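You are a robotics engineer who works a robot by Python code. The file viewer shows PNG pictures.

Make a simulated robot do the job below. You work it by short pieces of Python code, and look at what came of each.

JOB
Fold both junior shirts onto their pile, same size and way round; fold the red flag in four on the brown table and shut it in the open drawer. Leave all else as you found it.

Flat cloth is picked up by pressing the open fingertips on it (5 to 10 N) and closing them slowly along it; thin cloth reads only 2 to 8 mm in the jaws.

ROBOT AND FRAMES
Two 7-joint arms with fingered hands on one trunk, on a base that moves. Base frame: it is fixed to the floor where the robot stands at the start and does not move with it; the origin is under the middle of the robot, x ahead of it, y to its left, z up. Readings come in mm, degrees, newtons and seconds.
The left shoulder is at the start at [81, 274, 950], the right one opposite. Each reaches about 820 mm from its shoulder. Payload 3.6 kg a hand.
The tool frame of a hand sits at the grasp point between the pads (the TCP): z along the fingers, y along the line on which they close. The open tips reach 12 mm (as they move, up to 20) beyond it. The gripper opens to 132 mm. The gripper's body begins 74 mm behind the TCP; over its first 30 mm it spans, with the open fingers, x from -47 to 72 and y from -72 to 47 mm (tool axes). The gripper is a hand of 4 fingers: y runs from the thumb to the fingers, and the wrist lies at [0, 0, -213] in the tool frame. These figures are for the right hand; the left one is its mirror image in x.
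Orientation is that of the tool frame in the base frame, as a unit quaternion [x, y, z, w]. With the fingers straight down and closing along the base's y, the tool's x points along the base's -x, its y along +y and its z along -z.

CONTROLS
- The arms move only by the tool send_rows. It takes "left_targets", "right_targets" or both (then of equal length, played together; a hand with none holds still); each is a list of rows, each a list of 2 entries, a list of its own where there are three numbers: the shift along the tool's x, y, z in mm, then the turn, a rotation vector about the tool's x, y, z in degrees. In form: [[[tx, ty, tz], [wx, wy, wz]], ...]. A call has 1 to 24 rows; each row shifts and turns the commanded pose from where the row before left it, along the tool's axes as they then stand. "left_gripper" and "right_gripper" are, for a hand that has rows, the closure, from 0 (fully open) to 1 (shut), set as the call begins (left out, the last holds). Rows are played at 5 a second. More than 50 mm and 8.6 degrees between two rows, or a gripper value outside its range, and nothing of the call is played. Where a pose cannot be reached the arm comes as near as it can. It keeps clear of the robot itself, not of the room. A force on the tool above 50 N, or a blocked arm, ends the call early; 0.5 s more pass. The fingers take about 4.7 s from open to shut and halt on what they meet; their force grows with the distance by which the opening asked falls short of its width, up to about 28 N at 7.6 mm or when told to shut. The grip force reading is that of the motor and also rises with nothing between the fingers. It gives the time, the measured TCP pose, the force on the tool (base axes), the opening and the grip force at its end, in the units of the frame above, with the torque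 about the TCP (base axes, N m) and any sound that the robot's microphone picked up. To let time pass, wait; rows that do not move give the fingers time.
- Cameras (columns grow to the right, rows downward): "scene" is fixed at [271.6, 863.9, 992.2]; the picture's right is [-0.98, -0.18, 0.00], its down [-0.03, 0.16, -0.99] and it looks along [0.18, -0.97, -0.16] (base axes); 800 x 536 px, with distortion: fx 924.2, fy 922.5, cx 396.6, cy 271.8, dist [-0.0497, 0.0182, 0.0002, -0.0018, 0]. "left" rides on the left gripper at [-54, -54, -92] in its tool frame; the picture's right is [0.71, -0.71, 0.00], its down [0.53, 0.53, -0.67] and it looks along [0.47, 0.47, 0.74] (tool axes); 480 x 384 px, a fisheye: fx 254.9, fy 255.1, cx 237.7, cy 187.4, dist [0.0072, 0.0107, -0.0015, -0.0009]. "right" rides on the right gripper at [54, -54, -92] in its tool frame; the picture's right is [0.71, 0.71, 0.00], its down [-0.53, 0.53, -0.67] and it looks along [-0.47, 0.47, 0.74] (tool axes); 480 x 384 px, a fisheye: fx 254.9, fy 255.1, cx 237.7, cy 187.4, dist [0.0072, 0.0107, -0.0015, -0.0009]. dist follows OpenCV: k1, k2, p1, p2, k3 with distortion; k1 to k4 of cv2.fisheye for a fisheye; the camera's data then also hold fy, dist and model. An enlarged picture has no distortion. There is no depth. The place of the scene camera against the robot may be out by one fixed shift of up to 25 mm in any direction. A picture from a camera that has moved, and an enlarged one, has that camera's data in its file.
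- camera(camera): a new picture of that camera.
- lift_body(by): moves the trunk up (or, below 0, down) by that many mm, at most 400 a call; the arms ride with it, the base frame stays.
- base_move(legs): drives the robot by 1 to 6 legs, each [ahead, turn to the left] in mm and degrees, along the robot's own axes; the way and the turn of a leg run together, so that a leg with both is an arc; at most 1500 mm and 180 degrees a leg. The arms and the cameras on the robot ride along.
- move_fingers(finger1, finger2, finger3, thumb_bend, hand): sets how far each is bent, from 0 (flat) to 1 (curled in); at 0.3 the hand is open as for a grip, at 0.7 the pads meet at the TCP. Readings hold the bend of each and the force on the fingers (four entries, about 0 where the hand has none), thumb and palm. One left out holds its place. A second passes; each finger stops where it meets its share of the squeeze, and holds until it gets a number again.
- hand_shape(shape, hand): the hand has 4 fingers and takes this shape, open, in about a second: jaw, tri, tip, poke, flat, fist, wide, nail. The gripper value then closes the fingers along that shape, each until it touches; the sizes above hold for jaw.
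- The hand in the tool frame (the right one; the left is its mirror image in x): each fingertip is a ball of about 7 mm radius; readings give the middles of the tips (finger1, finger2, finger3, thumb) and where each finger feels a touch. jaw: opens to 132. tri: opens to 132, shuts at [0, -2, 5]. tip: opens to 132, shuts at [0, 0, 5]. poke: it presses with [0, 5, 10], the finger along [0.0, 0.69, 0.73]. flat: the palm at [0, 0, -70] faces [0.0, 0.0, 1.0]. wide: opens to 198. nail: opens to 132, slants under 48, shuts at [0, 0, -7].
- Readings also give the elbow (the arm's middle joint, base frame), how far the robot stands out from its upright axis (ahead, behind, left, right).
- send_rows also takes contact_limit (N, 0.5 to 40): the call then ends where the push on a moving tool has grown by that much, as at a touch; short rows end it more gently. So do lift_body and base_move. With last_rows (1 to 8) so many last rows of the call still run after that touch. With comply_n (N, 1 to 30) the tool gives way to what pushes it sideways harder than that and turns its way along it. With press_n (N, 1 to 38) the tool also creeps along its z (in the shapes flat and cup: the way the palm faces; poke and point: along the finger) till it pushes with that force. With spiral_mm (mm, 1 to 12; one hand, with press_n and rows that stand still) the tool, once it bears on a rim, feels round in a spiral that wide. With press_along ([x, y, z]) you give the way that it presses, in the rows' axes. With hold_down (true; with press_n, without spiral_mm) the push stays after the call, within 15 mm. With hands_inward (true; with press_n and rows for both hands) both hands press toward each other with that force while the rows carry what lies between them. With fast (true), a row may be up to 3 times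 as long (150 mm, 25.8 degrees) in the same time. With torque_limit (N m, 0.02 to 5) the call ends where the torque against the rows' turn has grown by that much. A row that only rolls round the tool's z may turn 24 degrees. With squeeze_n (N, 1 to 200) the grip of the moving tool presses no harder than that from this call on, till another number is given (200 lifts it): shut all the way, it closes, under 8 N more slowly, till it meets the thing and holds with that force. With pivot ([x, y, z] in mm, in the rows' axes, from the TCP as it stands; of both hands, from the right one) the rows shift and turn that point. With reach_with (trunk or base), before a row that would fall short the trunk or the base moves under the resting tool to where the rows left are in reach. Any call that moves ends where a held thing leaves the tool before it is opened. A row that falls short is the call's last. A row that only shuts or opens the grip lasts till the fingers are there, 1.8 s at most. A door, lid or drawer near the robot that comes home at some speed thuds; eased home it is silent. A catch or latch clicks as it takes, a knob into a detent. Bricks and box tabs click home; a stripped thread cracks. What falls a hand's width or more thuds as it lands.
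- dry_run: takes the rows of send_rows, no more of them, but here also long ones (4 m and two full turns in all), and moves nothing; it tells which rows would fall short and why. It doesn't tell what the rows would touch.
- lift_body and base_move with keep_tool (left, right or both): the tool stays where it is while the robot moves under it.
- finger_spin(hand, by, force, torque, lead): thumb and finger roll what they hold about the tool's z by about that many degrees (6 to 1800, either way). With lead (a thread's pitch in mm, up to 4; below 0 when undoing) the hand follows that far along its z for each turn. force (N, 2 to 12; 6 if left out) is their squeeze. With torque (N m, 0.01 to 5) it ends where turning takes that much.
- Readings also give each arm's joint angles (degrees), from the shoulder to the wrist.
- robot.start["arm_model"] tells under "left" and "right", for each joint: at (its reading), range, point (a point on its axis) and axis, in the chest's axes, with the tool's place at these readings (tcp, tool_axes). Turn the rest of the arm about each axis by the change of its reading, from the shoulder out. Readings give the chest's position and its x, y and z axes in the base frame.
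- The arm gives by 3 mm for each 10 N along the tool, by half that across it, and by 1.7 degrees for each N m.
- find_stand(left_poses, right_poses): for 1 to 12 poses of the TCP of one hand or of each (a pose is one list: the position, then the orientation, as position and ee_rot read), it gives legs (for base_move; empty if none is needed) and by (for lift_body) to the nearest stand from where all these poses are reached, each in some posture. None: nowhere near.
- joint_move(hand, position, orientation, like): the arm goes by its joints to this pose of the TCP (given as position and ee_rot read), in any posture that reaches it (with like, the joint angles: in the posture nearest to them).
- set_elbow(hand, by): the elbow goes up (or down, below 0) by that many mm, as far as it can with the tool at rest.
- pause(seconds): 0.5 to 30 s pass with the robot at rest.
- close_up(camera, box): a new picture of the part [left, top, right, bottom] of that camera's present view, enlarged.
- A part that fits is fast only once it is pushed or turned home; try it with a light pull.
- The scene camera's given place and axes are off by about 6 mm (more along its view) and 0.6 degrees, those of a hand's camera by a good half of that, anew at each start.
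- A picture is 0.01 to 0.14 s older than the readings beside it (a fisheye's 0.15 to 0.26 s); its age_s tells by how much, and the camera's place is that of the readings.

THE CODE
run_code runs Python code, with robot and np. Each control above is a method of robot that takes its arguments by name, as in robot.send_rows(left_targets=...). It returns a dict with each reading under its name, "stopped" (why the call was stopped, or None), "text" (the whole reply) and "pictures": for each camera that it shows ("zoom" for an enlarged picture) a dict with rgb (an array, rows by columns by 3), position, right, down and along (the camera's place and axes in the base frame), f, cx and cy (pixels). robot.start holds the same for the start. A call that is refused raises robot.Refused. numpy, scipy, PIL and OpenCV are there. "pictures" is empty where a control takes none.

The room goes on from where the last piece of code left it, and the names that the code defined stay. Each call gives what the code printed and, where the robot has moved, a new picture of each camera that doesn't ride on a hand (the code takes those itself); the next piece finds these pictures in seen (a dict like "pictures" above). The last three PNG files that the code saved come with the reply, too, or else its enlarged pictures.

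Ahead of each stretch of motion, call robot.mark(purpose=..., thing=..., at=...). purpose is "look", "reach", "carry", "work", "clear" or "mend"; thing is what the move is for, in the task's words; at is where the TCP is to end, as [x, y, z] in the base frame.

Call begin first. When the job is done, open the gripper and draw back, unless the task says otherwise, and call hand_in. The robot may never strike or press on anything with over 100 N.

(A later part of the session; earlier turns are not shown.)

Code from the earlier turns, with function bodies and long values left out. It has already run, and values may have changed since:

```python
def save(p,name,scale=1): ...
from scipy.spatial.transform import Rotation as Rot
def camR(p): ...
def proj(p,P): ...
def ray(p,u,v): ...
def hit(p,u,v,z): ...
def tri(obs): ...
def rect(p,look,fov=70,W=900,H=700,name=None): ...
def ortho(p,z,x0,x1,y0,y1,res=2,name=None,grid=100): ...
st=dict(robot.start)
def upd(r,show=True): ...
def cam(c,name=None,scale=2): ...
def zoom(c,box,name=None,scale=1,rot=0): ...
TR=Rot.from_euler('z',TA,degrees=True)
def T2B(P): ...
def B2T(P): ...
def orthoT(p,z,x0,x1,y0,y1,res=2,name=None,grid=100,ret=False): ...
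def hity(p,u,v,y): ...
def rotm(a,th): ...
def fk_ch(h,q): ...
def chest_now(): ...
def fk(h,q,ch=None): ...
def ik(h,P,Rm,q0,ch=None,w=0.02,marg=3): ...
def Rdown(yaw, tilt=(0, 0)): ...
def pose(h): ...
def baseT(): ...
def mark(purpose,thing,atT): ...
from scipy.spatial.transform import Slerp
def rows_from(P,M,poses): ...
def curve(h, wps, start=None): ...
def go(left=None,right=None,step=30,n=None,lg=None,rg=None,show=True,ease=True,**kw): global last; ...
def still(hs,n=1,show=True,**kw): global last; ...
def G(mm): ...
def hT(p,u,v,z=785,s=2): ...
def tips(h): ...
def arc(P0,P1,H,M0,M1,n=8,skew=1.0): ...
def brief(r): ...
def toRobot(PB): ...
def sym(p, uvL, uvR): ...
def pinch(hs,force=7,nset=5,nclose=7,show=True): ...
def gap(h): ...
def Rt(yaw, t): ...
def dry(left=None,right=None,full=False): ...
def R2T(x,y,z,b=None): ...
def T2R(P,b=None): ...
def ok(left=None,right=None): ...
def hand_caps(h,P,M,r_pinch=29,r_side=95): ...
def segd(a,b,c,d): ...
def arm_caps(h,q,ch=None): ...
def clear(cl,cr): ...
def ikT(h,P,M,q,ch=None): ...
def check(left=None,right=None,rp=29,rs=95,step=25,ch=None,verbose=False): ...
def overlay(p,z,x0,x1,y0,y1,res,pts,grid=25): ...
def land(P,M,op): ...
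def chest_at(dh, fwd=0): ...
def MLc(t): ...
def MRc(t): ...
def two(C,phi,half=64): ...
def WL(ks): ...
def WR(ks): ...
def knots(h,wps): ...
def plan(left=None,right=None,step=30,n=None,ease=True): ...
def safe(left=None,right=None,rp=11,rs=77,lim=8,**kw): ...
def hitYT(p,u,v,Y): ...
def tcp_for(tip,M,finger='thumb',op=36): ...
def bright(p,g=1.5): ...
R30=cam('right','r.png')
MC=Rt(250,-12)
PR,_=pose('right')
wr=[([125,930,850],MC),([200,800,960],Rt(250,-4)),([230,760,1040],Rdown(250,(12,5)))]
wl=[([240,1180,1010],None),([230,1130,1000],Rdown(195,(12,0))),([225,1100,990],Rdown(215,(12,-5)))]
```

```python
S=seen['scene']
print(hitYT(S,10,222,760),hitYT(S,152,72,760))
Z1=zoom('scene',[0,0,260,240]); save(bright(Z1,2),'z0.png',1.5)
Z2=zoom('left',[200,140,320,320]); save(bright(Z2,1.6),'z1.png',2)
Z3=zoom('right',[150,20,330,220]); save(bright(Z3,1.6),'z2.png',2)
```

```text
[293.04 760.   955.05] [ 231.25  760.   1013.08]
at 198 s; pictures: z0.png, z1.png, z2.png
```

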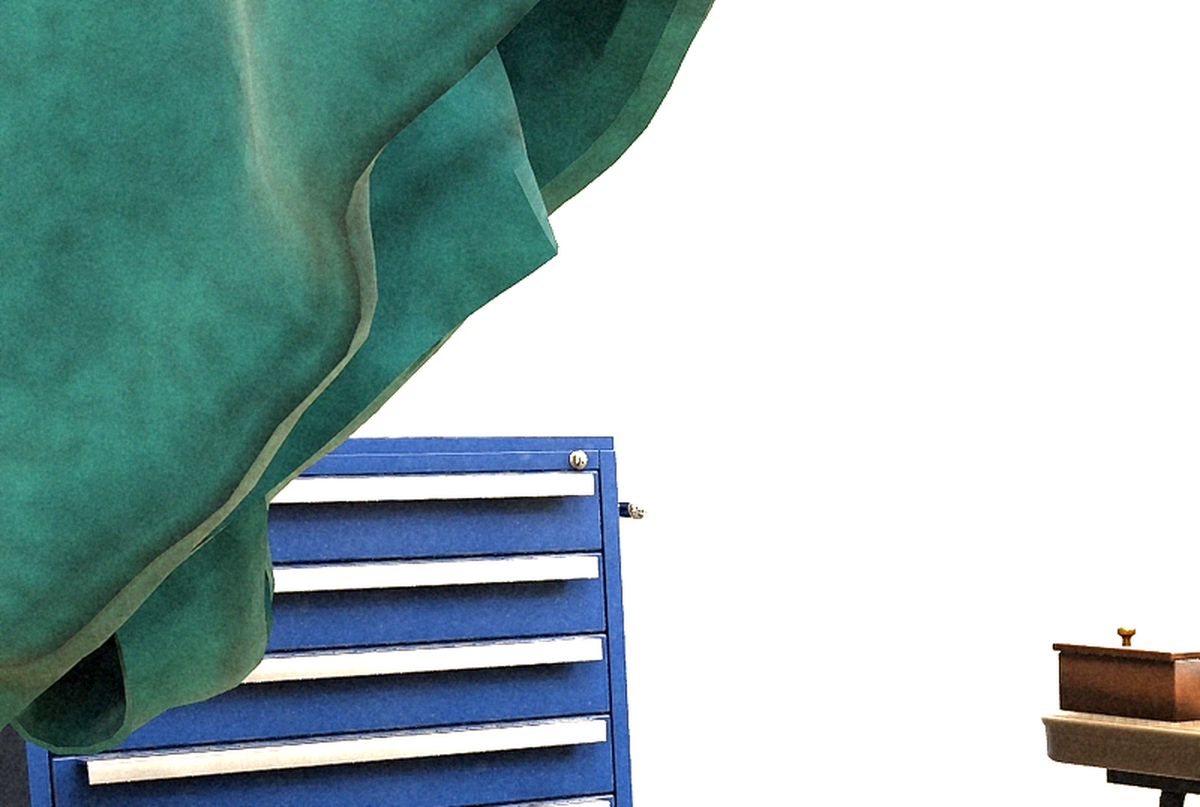

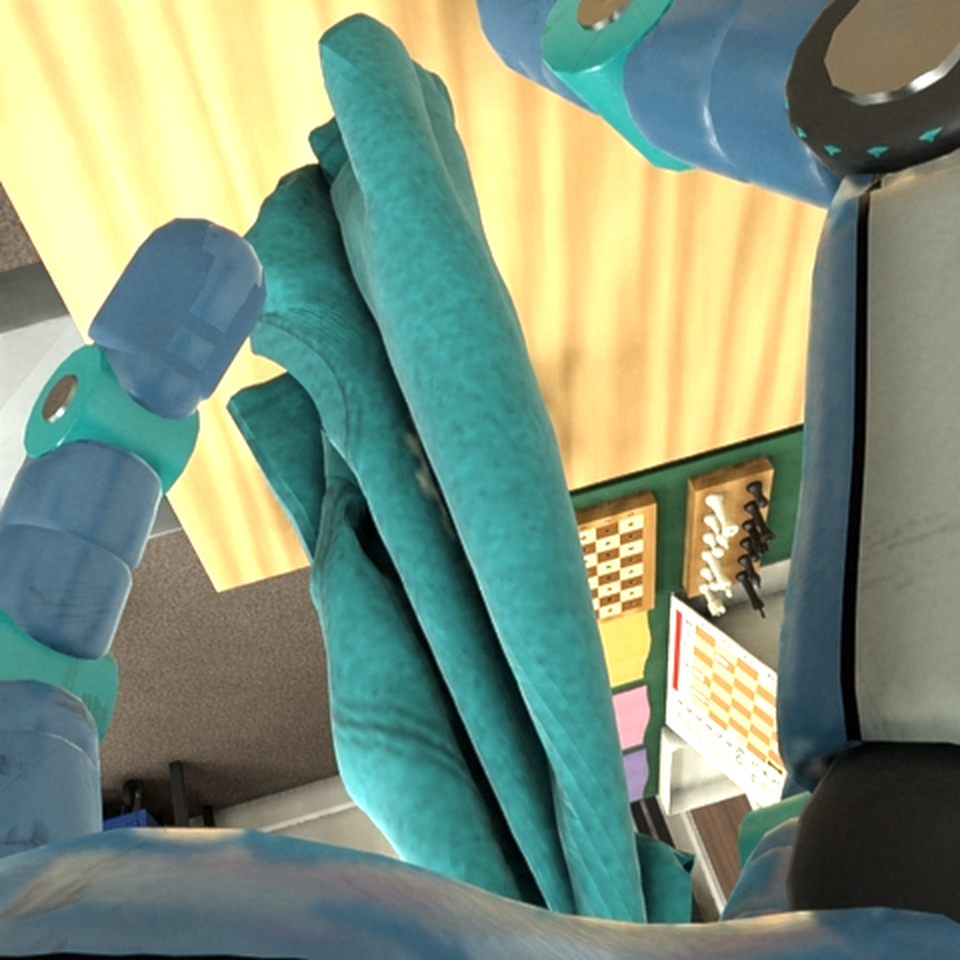

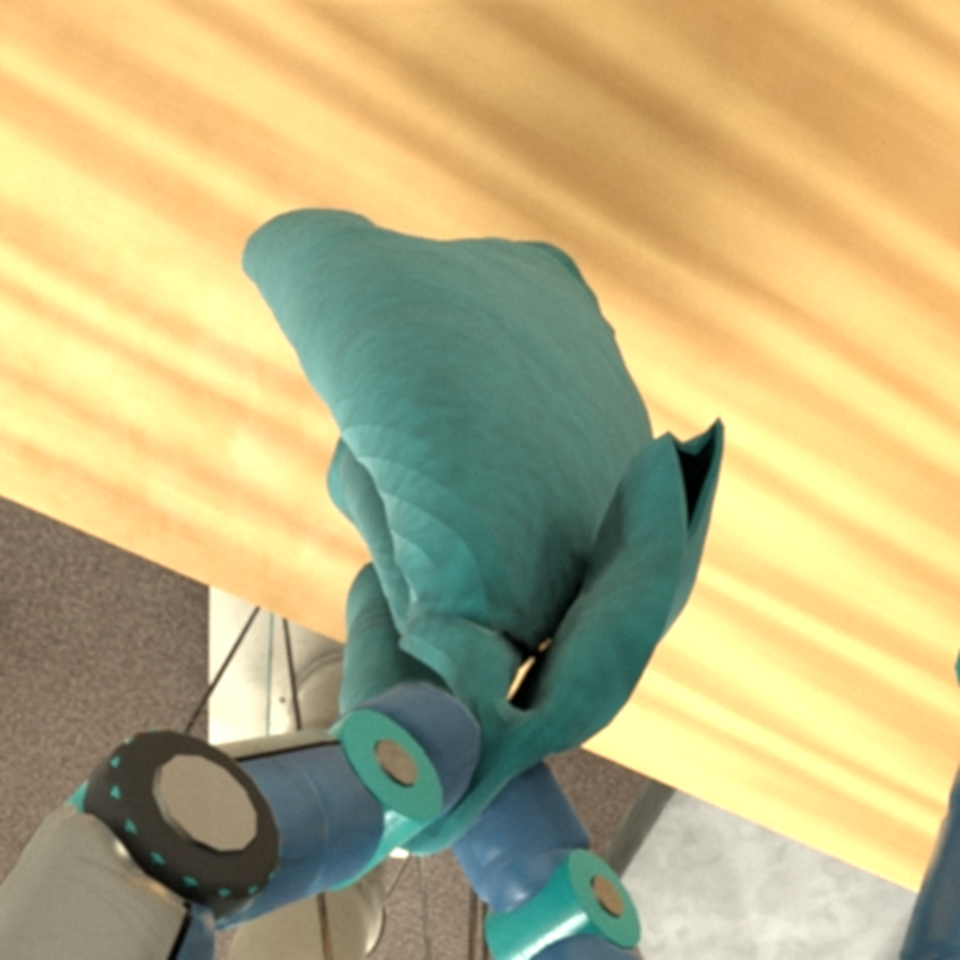

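```python
def Raim(az,el,roll=0):
    # fingers along azimuth/elevation (table frame); roll 0: tool y (finger2) points down, thumb on top
    a,e=np.radians([az,el]); z=np.array([np.cos(e)*np.cos(a),np.cos(e)*np.sin(a),np.sin(e)])
    y=np.array([np.sin(e)*np.cos(a),np.sin(e)*np.sin(a),-np.cos(e)]); x=np.cross(y,z)
    return np.stack([x,y,z],1)@Rot.from_euler('z',roll,degrees=True).as_matrix()
for roll in (-90,-45,0,45,90,135,180):
    M=Raim(-55,-35,roll); q,e,ea=ikT('left',np.array([100,960,1130.]),M,st['left_joint angles'])
    print(roll,(M@[-54,-54,0]).round(),q.round(),round(e,1),round(np.degrees(Rot.from_matrix(M.T@pose('left')[1]).magnitude())))
```

```text
-90 [ 26.  56. -44.] [ 65.  73. -81. 117. -65.  20.  49.] 0.1 45
-45 [63. 44.  0.] [ 57.  72. -71. 117. -72.  25.   9.] 0.1 60
0 [62.  6. 44.] [ 52.  70. -64. 117. -76.  28. -33.] 0.1 95
45 [ 25. -36.  63.] [ 48.  69. -59. 117. -78.  31. -77.] 0.1 135
90 [-26. -56.  44.] [  46.   68.  -56.  117.  -80.   33. -121.] 0.1 177
135 [-63. -44.   0.] [  90.   71. -114.  117.    3.   10.  122.] 0.1 142
180 [-62.  -6. -44.] [  84.   72. -107.  117.  -21.   10.  100.] 0.1 101
at 198 s; pictures: none, as the robot has not moved
```

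```python
M=Raim(-28,-22,-45)
mark('reach','teal junior shirt, other cuff',[130,980,1170])
r=safe([([130,980,1170],M)],None,rp=30,rs=95,step=35)
ZL=zoom('left',[0,0,480,384]); 
def view(p,at,fov=80,W=800,H=900,name='v.png',g=1.4):
    q=rect(p,T2B(at)-p['position'],fov,W,H); save(bright(q,g),name); return q
L32=cam('left')
V=view(L32,[240,760,1180],70)
```

```text
n 10 hands (180.2, 'sideA', 'sideB', 5) arms (262.6, 'fore', 'sideB', 4) ik err 0.0 q end {'left': [44, 71, -59, 128, -157, 24, 99], 'right': [115, 36, -68, 67, -78, 104, 6]}
[9 rows] every row is in reach
t=199.8 stop=None baseT=[-273.1  683.9   17.6] chestz=1346.8
 left: T=[ 129.   978.2 1171.7] z_ax=[ 0.82 -0.44 -0.37] y_ax=[-0.57 -0.5  -0.65] F=[-1.   5.9 -2.4] open=35.1 ff=0.1 q=[48, 72, -63, 128, -160, 23, 105]
 right: T=[ 231.9  761.5 1437.4] z_ax=[ 0.21  0.08 -0.97] y_ax=[-0.32 -0.94 -0.15] F=[-0.1 -0.4 -1.1] open=0.0 ff=27.8 q=[115, 36, -68, 67, -78, 104, 6]
  >> stops so far: 1, the hardest at 52 N
at 200 s; pictures: scene, v.png
```

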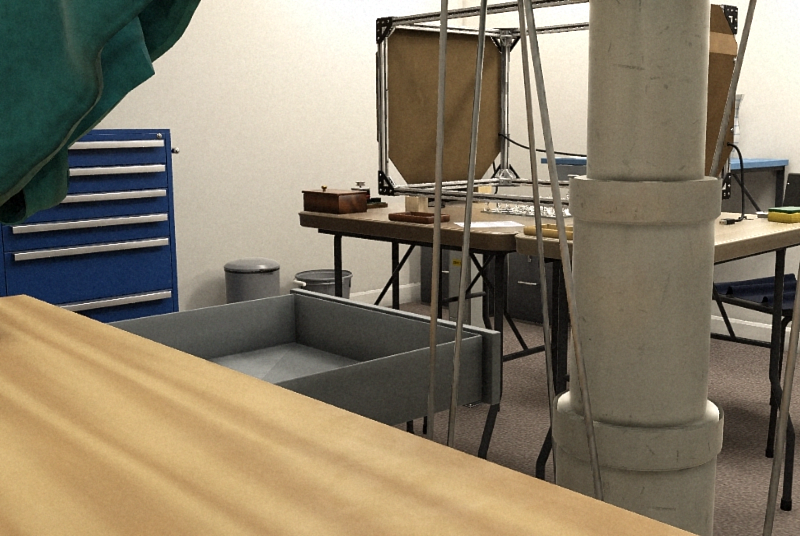

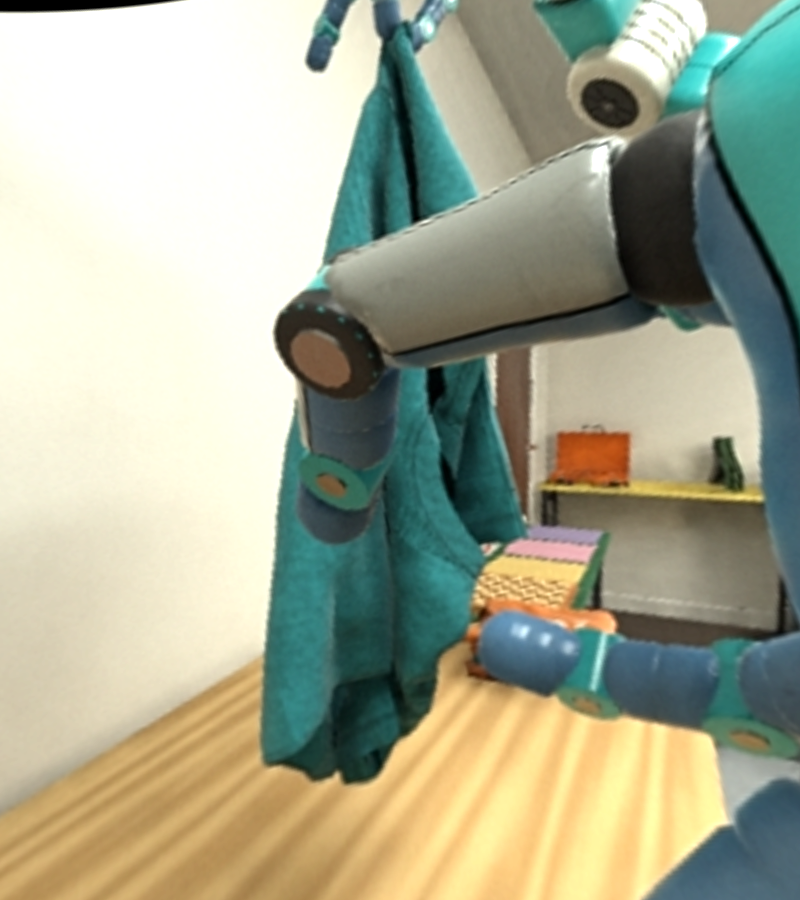

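```python
def look(c,at,R=120,name='v.png',g=1.4,W=900,H=900):
    p=cam(c); A=T2B(at); d=A-p['position']; dist=np.linalg.norm(d); a=d/dist
    r=np.cross(a,[0,0,1]); 
    if np.linalg.norm(r)<0.1: r=T2B([0,-1,0])-T2B([0,0,0])
    r/=np.linalg.norm(r); dn=np.cross(a,r)
    uv=proj(p,np.array([A+R*(np.cos(t)*r+np.sin(t)*dn) for t in np.linspace(0,2*np.pi,16)]))
    Hh,Ww=p['rgb'].shape[:2]
    box=[max(0,uv[:,0].min()),max(0,uv[:,1].min()),min(Ww,uv[:,0].max()),min(Hh,uv[:,1].max())]
    z=zoom(c,box); q=rect(z,d,2*np.degrees(np.arctan(R/dist)),W,H); save(bright(q,g),name); return q
V1=look('left',[230,760,1050],130,'v1.png',1.8)
V2=look('left',[230,760,1300],150,'v2.png',1.6)
```

```text
at 200 s; pictures: v1.png, v2.png
```

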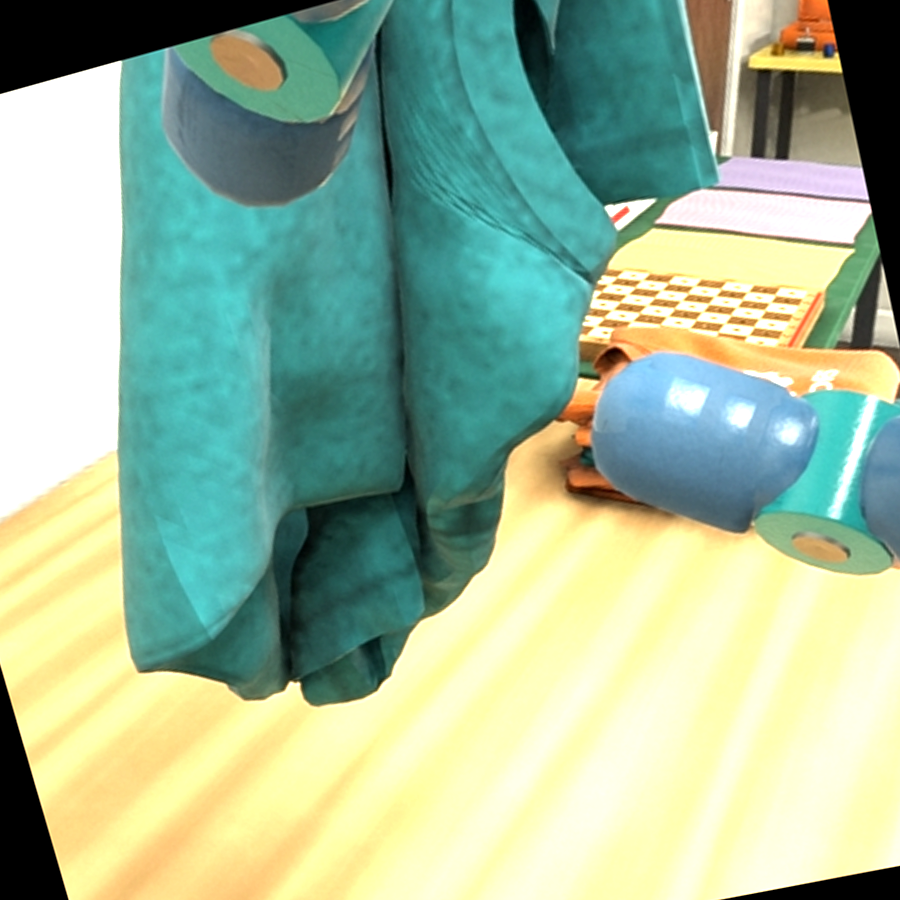

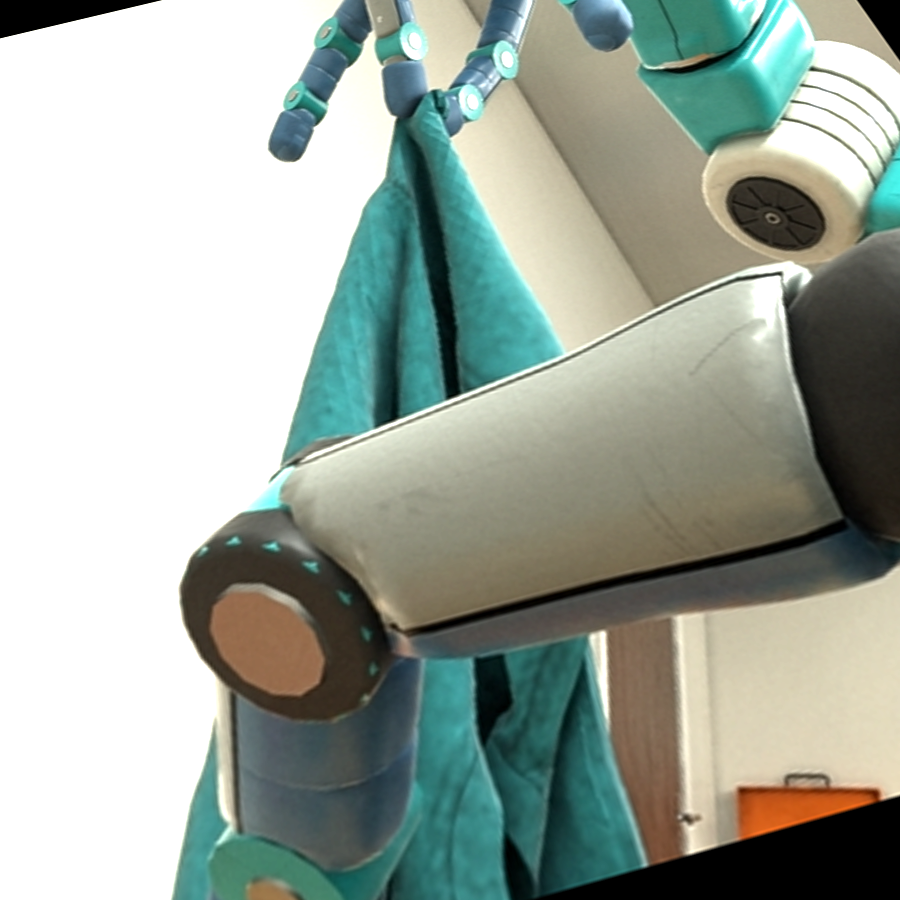

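```python
def T3(*ob):
    X,e=tri([(p,u/s,v/s) for p,u,v,s in ob]); return B2T(X).round(1),np.round(e,1)
print('lower collar tip',T3((Z2,253,350,2),(V1,614,235,1)))
print('same side hem corner',T3((Z2,228,405,2),(V1,718,183,1)))
print('hem low',T3((Z2,320,42,2),(V1,135,668,1)))
# near-side silhouette of the upper sleeve seen from two places
for nm,p,pts,s in (('V2',V2,[(470,190),(520,285),(562,352),(590,640)],1),('Z2',Z2,[(410,865),(350,790),(335,715),(315,590)],2),('Z3',Z3,[(372,565),(347,620),(340,700),(330,470)],2)):
    print(nm,B2T(p['position']).round())
    for u,v in pts:
        o=B2T(p['position']); d=ray(p,u/s,v/s)@TR.as_matrix()
        if nm=='Z3': print('  ',[(o+d*(z-o[2])/d[2]).round() for z in (1330,1280,1200)])
        else: print('  ',[hitYT(p,u/s,v/s,Y).round() for Y in (750,780,810)])
```

```text
lower collar tip (array([ 182.3,  764.4, 1119.7]), array([0.9, 0.9]))
same side hem corner (array([ 162.8,  742.1, 1129.4]), array([0.4, 0.4]))
hem low (array([ 250.7,  874.2, 1046.8]), array([9.3, 9.3]))
V2 [  91. 1087. 1206.]
   [array([ 226.,  750., 1400.]), array([ 214.,  780., 1383.]), array([ 202.,  810., 1365.])]
   [array([ 208.,  750., 1360.]), array([ 197.,  780., 1346.]), array([ 187.,  810., 1332.])]
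   [array([ 193.,  750., 1333.]), array([ 184.,  780., 1321.]), array([ 175.,  810., 1310.])]
   [array([ 187.,  750., 1237.]), array([ 178.,  780., 1234.]), array([ 170.,  810., 1231.])]
Z2 [ 221. 1184. 1476.]
   [array([ 195.,  750., 1342.]), array([ 197.,  780., 1351.]), array([ 199.,  810., 1360.])]
   [array([ 181.,  750., 1313.]), array([ 184.,  780., 1324.]), array([ 187.,  810., 1335.])]
   [array([ 182.,  750., 1286.]), array([ 184.,  780., 1299.]), array([ 187.,  810., 1312.])]
   [array([ 184.,  750., 1235.]), array([ 187.,  780., 1252.]), array([ 189.,  810., 1268.])]
Z3 [ 281.  787. 1544.]
   [array([ 222.,  778., 1330.]), array([ 208.,  776., 1280.]), array([ 186.,  773., 1200.])]
   [array([ 209.,  779., 1330.]), array([ 192.,  777., 1280.]), array([ 164.,  773., 1200.])]
   [array([ 191.,  773., 1330.]), array([ 170.,  770., 1280.]), array([ 136.,  764., 1200.])]
   [array([ 236.,  793., 1330.]), array([ 225.,  795., 1280.]), array([ 208.,  797., 1200.])]
at 200 s; pictures: none, as the robot has not moved
```

```python
for roll in (-90,90):
  for az,el in ((-10,0),(-10,15),(-20,10),(0,-10)):
    M=Raim(az,el,roll); G1=np.array([199,777,1316.])
    w=[(G1-M[:,2]*110+[0,60,-40],M),(G1-M[:,2]*70,M),(G1,M)]
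    print(roll,az,el,M[:,1].round(2),(M@[-54,-54,0]).round()); check(left=w,rp=32,rs=95,step=40); dry(left=w)
```

```text
-90 -10 0 [-0.17 -0.98 -0.  ] [  9.  53. -54.]
n 13 hands (2.1, 'sideA', 'sideB', 10) arms (162.2, 'fore', 'sideB', 12) ik err 21.6 q end {'left': [17, -22, -18, 119, -163, 49, 65], 'right': [115, 36, -68, 67, -78, 104, 6]}
[13 rows] left hand would fall short: row 7, 8, 9, 10, 11, 12, 13 (row 7: joint 4, 5 at its end (1 is at the shoulder); short by 28.0 mm and 8.0 degrees; another posture of the arm reaches the last pose; with reach_with the robot looks for a place from which the rows are in reach)
-90 -10 15 [-0.17 -0.98 -0.  ] [ 23.  51. -52.]
n 14 hands (10.6, 'sideA', 'sideB', 12) arms (182.3, 'sideA', 'fore', 13) ik err 11.1 q end {'left': [11, -22, -24, 114, -163, 25, 59], 'right': [115, 36, -68, 67, -78, 104, 6]}
[14 rows] left hand would fall short: row 9, 10, 11, 12, 13, 14 (row 9: the arm would meet the robot's body; short by 9.0 mm and 2.0 degrees; another posture of the arm reaches the last pose; with reach_with the robot looks for a place from which the rows are in reach)
-90 -20 10 [-0.34 -0.94 -0.  ] [ 27.  48. -53.]
n 13 hands (6.1, 'sideA', 'sideB', 11) arms (164.6, 'fore', 'sideB', 12) ik err 3.8 q end {'left': [15, -22, -21, 117, -163, 42, 65], 'right': [115, 36, -68, 67, -78, 104, 6]}
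[13 rows] left hand would fall short: row 10, 11, 12, 13 (row 10: the arm would meet the robot's body; short by 30.0 mm and 0.0 degrees; another posture of the arm reaches the last pose; with reach_with the robot looks for a place from which the rows are in reach)
-90 0 -10 [-0. -1. -0.] [ -9.  54. -53.]
n 13 hands (0.3, 'sideA', 'sideB', 10) arms (155.5, 'fore', 'sideB', 12) ik err 40.3 q end {'left': [21, -22, -13, 120, -163, 59, 69], 'right': [115, 36, -68, 67, -78, 104, 6]}
[13 rows] left hand would fall short: row 5, 6, 7, 8, 9, 10, 11, 12, 13 (row 5: joint 4 at its end (1 is at the shoulder); short by 15.0 mm and 5.0 degrees; another posture of the arm reaches the last pose; with reach_with the robot looks for a place from which the rows are in reach)
90 -10 0 [ 0.17  0.98 -0.  ] [ -9. -53.  54.]
n 24 hands (1.8, 'sideB', 'sideB', 21) arms (162.2, 'fore', 'sideB', 23) ik err 21.6 q end {'left': [17, -22, -18, 119, -163, 49, -115], 'right': [115, 36, -68, 67, -78, 104, 6]}
[24 rows] left hand would fall short: row 11, 12, 13, 14, 15, 16, 17, 18, 19, 20, 21, 22, 23, 24 (row 11: joint 4, 5 at its end (1 is at the shoulder); short by 6.0 mm and 4.0 degrees; another posture of the arm reaches the last pose; with reach_with the robot looks for a place from which the rows are in reach)
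90 -10 15 [ 0.17  0.98 -0.  ] [-23. -51.  52.]
n 24 hands (10.7, 'sideB', 'sideB', 22) arms (182.3, 'sideB', 'fore', 23) ik err 11.1 q end {'left': [11, -22, -24, 114, -163, 25, -121], 'right': [115, 36, -68, 67, -78, 104, 6]}
[24 rows] left hand would fall short: row 10, 11, 12, 13, 14, 15, 16, 17, 18, 19, 20, 21, 22, 23, 24 (row 10: the arm would meet the robot's body; short by 5.0 mm and 5.0 degrees; another posture of the arm reaches the last pose; with reach_with the robot looks for a place from which the rows are in reach)
90 -20 10 [ 0.34  0.94 -0.  ] [-27. -48.  53.]
n 24 hands (6.2, 'sideB', 'sideB', 22) arms (164.6, 'fore', 'sideB', 23) ik err 3.8 q end {'left': [15, -22, -21, 117, -163, 42, -115], 'right': [115, 36, -68, 67, -78, 104, 6]}
[24 rows] left hand would fall short: row 21, 22, 23, 24 (row 21: the arm would meet the robot's body; short by 36.0 mm and 0.0 degrees; another posture of the arm reaches the last pose; with reach_with the robot looks for a place from which the rows are in reach)
90 0 -10 [-0.  1. -0.] [  9. -54.  53.]
n 23 hands (-0.1, 'sideB', 'sideB', 19) arms (118.5, 'fore', 'sideB', 22) ik err 22.3 q end {'left': [160, -2, -137, 117, -147, 55, 87], 'right': [115, 36, -68, 67, -78, 104, 6]}
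[23 rows] left hand would fall short: row 10, 11, 12, 13, 14, 15, 16 (row 10: joint 4, 5 at its end (1 is at the shoulder); short by 5.0 mm and 3.0 degrees; another posture of the arm reaches the last pose; with reach_with the robot looks for a place from which the rows are in reach)
at 200 s; pictures: scene
```

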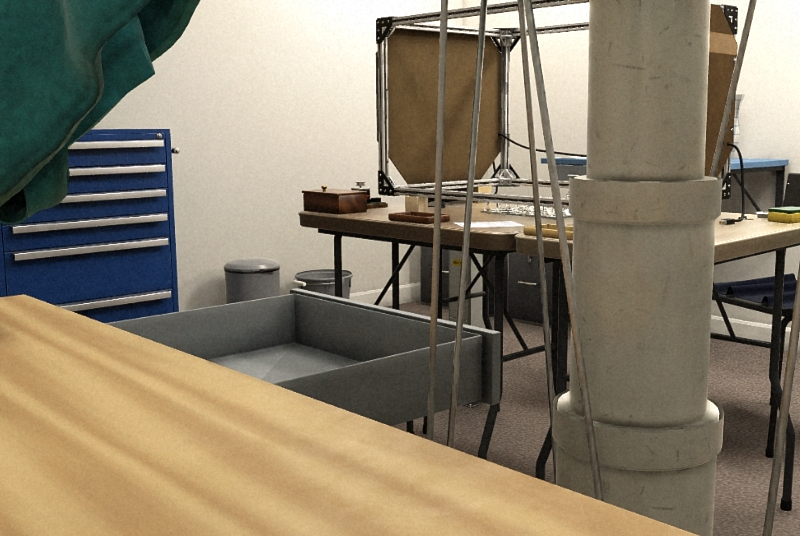

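```python
PR,MR=pose('right'); Rz=lambda a:Rot.from_euler('z',a,degrees=True).as_matrix()
for dyaw in (-40,-55):
  PR2=np.array([265,780,1437.]); MR2=Rz(dyaw)@Rdown(250,(6,0)); MR2=Rdown(250+dyaw,(12,0))
  G1=PR2+Rz(dyaw)@(np.array([199,777,1308.])-PR)
  for roll in (-90,90):
    for el in (0,12):
      M=Raim(-12+dyaw,el,roll)
      wl=[(G1-M[:,2]*130+[0,0,-30],M),(G1-M[:,2]*70,M),(G1,M)]; wr=[(PR2,MR2)]*3
      print(dyaw,roll,el,G1.round()); check(left=wl,right=wr,rp=32,rs=90,step=45); dry(left=wl,right=wr)
```

```text
-40 -90 0 [ 250.  813. 1308.]
n 12 hands (16.5, 'sideA', 'sideB', 9) arms (149.0, 'fore', 'sideB', 11) ik err 0.0 q end {'left': [74, 45, -72, 97, -134, -5, 128], 'right': [119, 25, -73, 45, -80, 106, 34]}
[12 rows] every row is in reach
-40 -90 12 [ 250.  813. 1308.]
n 13 hands (22.2, 'sideA', 'sideB', 11) arms (175.8, 'fore', 'sideB', 12) ik err 0.0 q end {'left': [62, 39, -61, 94, -142, -12, 124], 'right': [119, 25, -73, 45, -80, 106, 34]}
[13 rows] every row is in reach
-40 90 0 [ 250.  813. 1308.]
n 24 hands (16.4, 'sideB', 'sideB', 21) arms (149.0, 'fore', 'sideB', 23) ik err 0.0 q end {'left': [72, 45, -69, 97, -163, -4, -25], 'right': [119, 25, -74, 45, -80, 106, 34]}
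[24 rows] every row is in reach
-40 90 12 [ 250.  813. 1308.]
n 24 hands (22.2, 'sideB', 'sideB', 22) arms (175.8, 'fore', 'sideB', 23) ik err 0.0 q end {'left': [59, 37, -57, 94, -162, -10, -38], 'right': [119, 25, -74, 45, -80, 106, 34]}
[24 rows] every row is in reach
-55 -90 0 [ 259.  816. 1308.]
n 12 hands (21.3, 'sideA', 'sideB', 9) arms (151.7, 'fore', 'sideB', 11) ik err 0.0 q end {'left': [90, 42, -95, 80, -142, -37, 148], 'right': [119, 25, -74, 45, -80, 106, 49]}
[12 rows] every row is in reach
-55 -90 12 [ 259.  816. 1308.]
n 14 hands (26.6, 'sideA', 'sideB', 12) arms (179.0, 'fore', 'sideB', 13) ik err 0.0 q end {'left': [77, 39, -82, 77, -144, -40, 142], 'right': [119, 25, -74, 45, -80, 106, 49]}
[14 rows] every row is in reach
-55 90 0 [ 259.  816. 1308.]
n 25 hands (20.8, 'sideB', 'sideB', 22) arms (151.6, 'fore', 'sideB', 24) ik err 0.0 q end {'left': [82, 42, -81, 80, -162, -33, -19], 'right': [119, 25, -74, 45, -80, 106, 49]}
[24 rows] every row is in reach
-55 90 12 [ 259.  816. 1308.]
n 25 hands (26.6, 'sideB', 'sideB', 23) arms (179.0, 'fore', 'sideB', 24) ik err 0.0 q end {'left': [70, 37, -70, 77, -162, -37, -27], 'right': [119, 25, -74, 45, -80, 106, 49]}
[24 rows] every row is in reach
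at 200 s; pictures: scene
```

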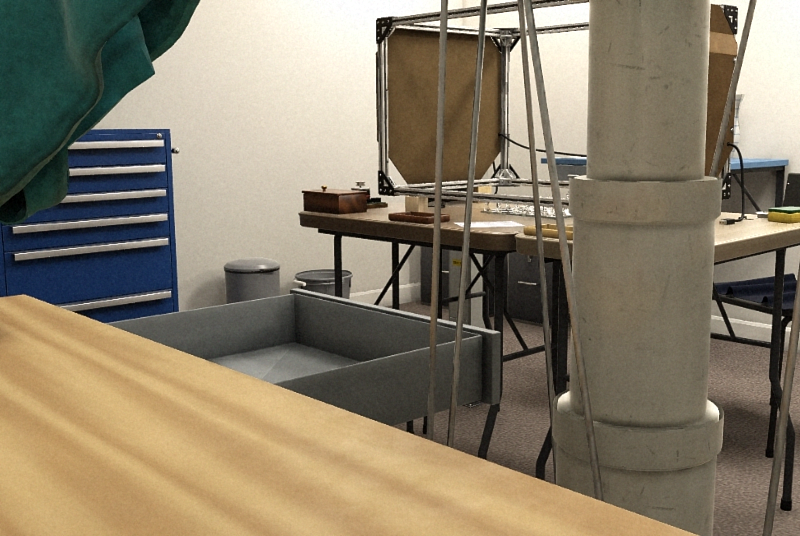

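```python
import inspect
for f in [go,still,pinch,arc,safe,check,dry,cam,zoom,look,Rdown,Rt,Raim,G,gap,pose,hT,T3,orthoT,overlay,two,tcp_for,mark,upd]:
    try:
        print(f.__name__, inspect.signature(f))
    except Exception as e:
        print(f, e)
print(baseT())
for h in ['left','right']:
    P,M=pose(h); print(h,P.round(1),M.round(2).tolist(),gap(h))
pl=cam('left','l0'); pr=cam('right','r0'); ps=cam('scene','s0')
```

```text
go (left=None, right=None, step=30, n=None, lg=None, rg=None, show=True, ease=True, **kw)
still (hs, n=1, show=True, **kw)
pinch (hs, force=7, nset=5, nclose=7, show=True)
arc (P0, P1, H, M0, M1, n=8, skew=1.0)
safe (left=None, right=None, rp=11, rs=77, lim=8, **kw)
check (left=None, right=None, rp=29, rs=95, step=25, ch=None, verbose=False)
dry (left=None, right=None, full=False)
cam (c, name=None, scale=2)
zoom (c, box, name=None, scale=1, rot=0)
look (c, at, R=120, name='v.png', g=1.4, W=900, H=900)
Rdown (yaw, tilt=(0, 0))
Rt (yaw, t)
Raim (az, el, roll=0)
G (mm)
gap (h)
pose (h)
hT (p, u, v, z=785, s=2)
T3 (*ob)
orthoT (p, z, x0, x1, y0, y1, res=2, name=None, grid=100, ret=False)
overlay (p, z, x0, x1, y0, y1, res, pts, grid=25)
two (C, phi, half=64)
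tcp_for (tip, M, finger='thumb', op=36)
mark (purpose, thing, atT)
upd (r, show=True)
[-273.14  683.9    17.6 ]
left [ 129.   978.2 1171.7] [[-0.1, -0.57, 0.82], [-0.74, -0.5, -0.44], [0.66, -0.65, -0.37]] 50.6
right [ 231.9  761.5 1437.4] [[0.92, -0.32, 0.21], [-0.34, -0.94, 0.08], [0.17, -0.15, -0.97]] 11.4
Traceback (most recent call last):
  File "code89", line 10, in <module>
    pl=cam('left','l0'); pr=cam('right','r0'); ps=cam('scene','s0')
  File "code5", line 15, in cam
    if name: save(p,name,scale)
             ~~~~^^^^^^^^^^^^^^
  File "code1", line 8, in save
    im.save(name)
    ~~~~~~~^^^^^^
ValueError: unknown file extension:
at 200 s; pictures: none, as the robot has not moved
```

```python
pl=cam('left','l0.png'); pr=cam('right','r0.png'); ps=cam('scene','s0.png',1)
```

```text
at 200 s; pictures: l0.png, r0.png, s0.png
```

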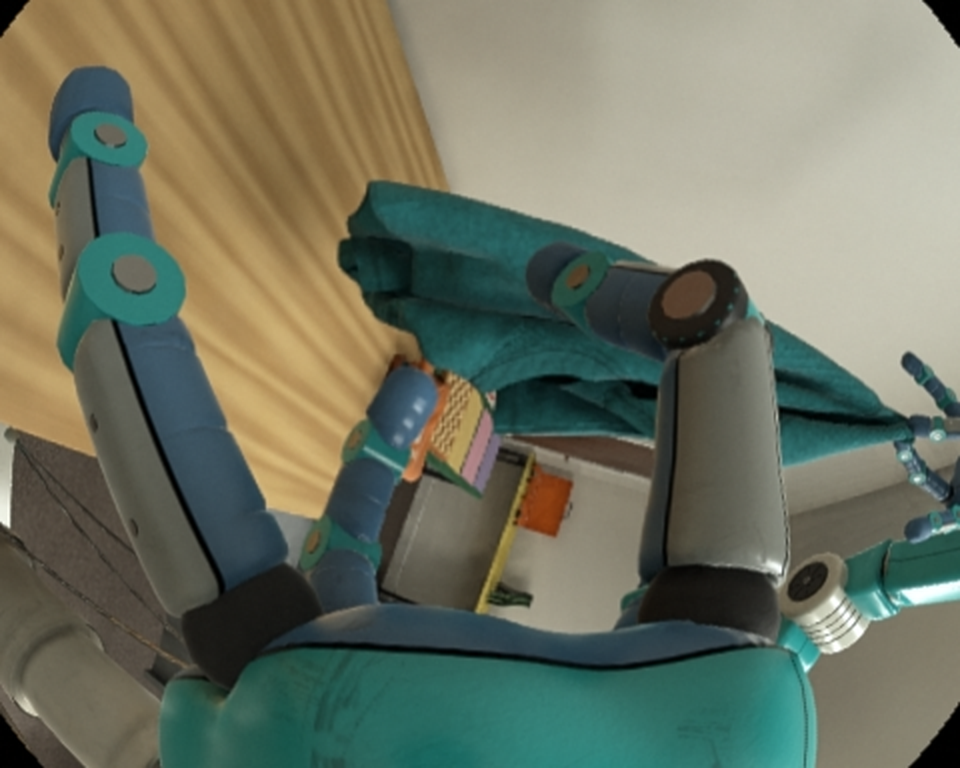

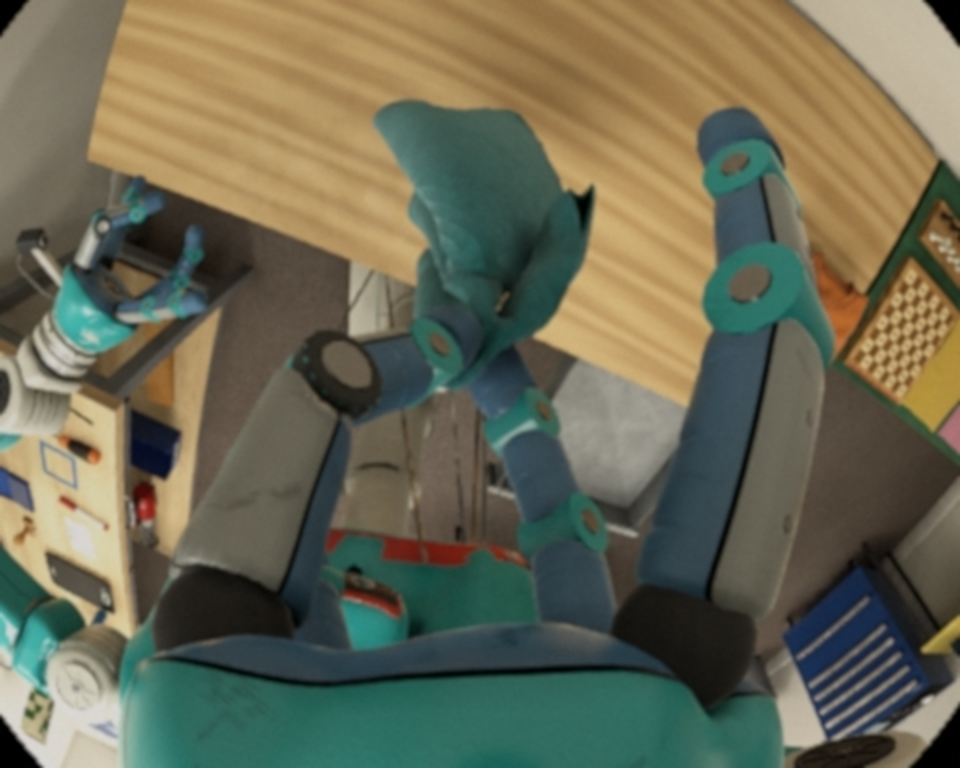

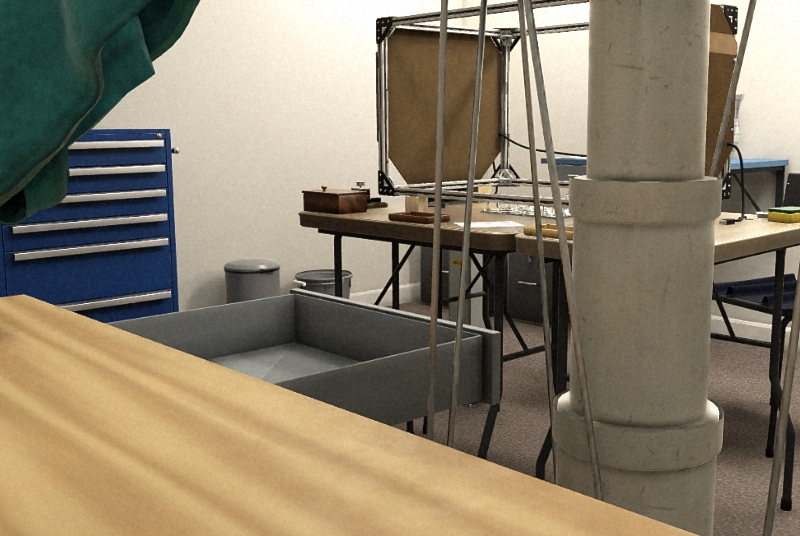

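```python
q=look('left',(230,760,1190),R=260,name='v1.png',g=1.6)
q2=look('left',(200,770,1330),R=130,name='v2.png',g=1.6)
print(B2T(q['position']))
```

```text
[  91.43 1086.75 1205.5 ]
at 200 s; pictures: v1.png, v2.png
```

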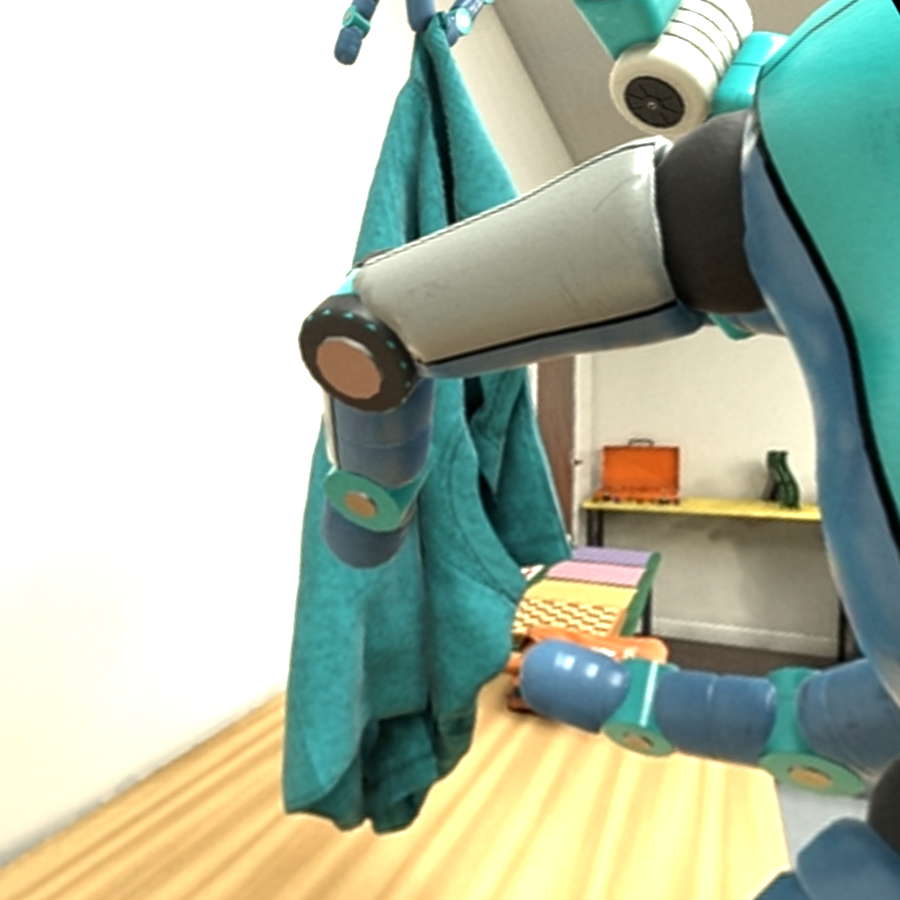

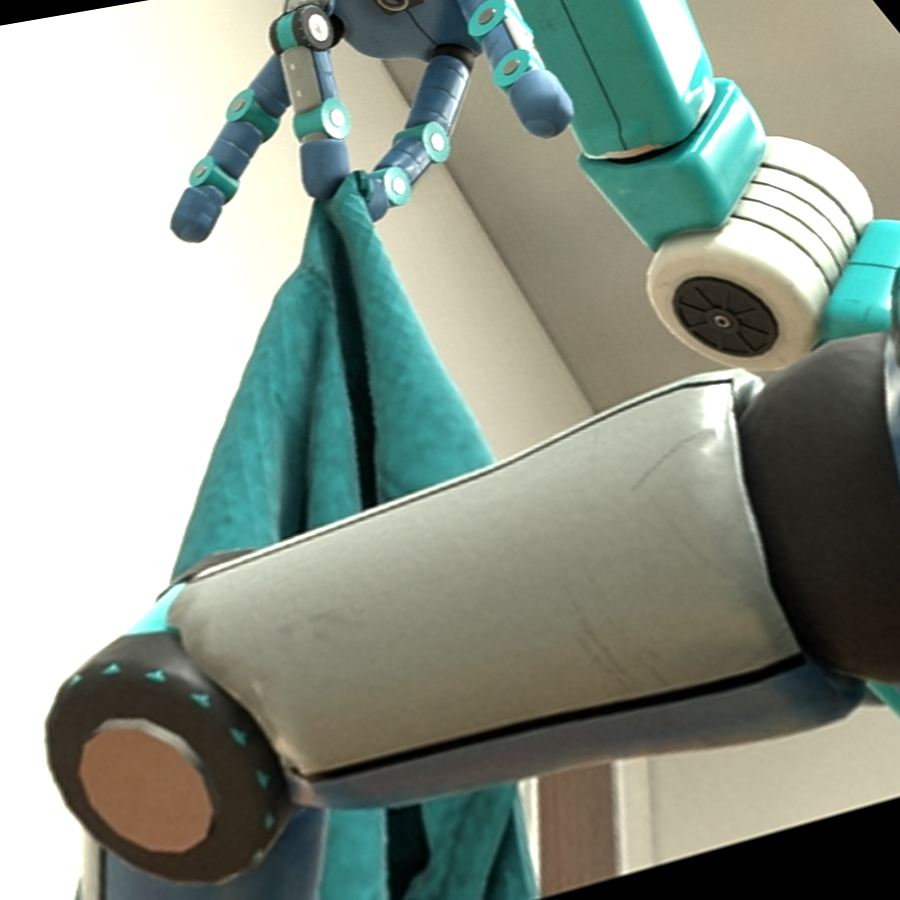

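```python
print([ (j['range']) for j in robot.start['arm_model']['left']['joints']] if 'joints' in robot.start['arm_model']['left'] else robot.start['arm_model']['left'].keys())
PR2=np.array([265,780,1437.])
for dyaw,G1 in ((-40,np.array([250,813,1308.])),):
  for roll in (90,-90):
    M=Raim(-12+dyaw,6,roll)
    q=np.array(st['left_joint angles'])
    P0,M0=pose('left')
    y0=(-12+dyaw+90) if roll<0 else (-12+dyaw-90)
    seq=[(G1-130*M[:,2],M),(G1,M),(G1+[0,20,20],Raim(-12+dyaw,-40,roll))]
    yaw0=np.degrees(np.arctan2(M[1,1],M[0,1])); print('roll',roll,'pinch yaw',yaw0)
    for k,dy in enumerate((20,60,100,140,160)):
        seq.append((G1+[0,40,40],Rdown(yaw0+dy)))
    prev=(P0,M0)
    for P,Mx in seq:
        sl=Slerp([0,1],Rot.from_matrix([prev[1],Mx]))
        for t in np.linspace(0.1,1,10):
            q,e,ea=ikT('left',prev[0]*(1-t)+P*t,sl(t).as_matrix(),q)
        prev=(P,Mx); print('  ',P,np.round(q).astype(int),round(e,1),round(ea,1))
```

```text
dict_keys(['at', 'range', 'point', 'axis', 'slides', 'tcp', 'tool_axes'])
roll 90 pinch yaw 37.99999999999999
   [ 170.4   914.88 1294.41] [  52   61  -57  111 -163  -15  -30] 0.0 0.0
   [ 250.  813. 1308.] [  65   41  -62   96 -163   -6  -31] 0.0 0.0
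   [ 250.  833. 1328.] [ 132   36 -132   86 -155  -27   15] 0.0 0.0
   [ 250.  853. 1348.] [ 131   15 -146   47 -163  -78   61] 26.1 24.9
   [ 250.  853. 1348.] [ 131   15 -146   47 -163  -78  101] 26.1 24.9
   [ 250.  853. 1348.] [ 131   15 -146   47 -163  -78  141] 26.1 24.9
   [ 250.  853. 1348.] [ 134   18 -146   55 -163  -70  171] 21.7 26.4
   [ 250.  853. 1348.] [ 137   23 -146   68 -163  -57  171] 24.3 35.3
roll -90 pinch yaw -142.00000000000003
   [ 170.4   914.88 1294.41] [  61   65  -69  111 -136  -18  126] 0.0 0.0
   [ 250.  813. 1308.] [  68   43  -67   96 -135   -8  124] 0.0 0.0
   [ 250.  833. 1328.] [ 139   29 -146   88 -124  -32  171] 2.7 2.0
   [ 250.  853. 1348.] [ 151   23 -146  106 -105   -1  171] 61.4 43.9
   [ 250.  853. 1348.] [118   3 -99  11 -53 104 113] 1.7 0.5
   [ 250.  853. 1348.] [118   3 -99  11 -54 104 153] 1.7 0.5
   [ 250.  853. 1348.] [ 117    0 -146    3   -7  106  171] 18.7 15.7
   [ 250.  853. 1348.] [ 116    3 -146    3   -7  105  171] 39.9 33.6
at 200 s; pictures: none, as the robot has not moved
```

```python
import os,time
fs=sorted([f for f in os.listdir('.') if f.endswith('.png')],key=os.path.getmtime)
print(os.getcwd(),fs)
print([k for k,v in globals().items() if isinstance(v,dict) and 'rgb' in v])
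q3=look('left',(235,770,1060),R=150,name='v3.png',g=1.7)
q4=look('right',(240,770,1100),R=150,name='v4.png',g=1.5)
z=zoom('scene',[0,0,300,260],'v5.png')
```

```text
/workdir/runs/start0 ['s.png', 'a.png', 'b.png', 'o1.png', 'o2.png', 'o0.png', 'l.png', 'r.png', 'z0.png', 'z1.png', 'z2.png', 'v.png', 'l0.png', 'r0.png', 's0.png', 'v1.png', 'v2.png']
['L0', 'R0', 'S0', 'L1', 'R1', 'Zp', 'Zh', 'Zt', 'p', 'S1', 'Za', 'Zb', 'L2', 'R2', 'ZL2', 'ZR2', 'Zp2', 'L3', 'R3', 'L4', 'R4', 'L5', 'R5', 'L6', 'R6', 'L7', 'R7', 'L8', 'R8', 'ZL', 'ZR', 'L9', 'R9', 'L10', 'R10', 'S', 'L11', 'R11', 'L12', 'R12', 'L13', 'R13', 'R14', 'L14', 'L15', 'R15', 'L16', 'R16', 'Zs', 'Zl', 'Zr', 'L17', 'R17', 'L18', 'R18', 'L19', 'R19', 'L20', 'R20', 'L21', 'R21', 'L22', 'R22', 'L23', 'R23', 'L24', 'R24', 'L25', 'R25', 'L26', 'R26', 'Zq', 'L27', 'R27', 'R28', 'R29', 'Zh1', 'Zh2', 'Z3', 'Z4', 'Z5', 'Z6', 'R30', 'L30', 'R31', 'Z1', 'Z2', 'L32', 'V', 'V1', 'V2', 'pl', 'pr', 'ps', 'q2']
at 200 s; pictures: v3.png, v4.png, v5.png
```

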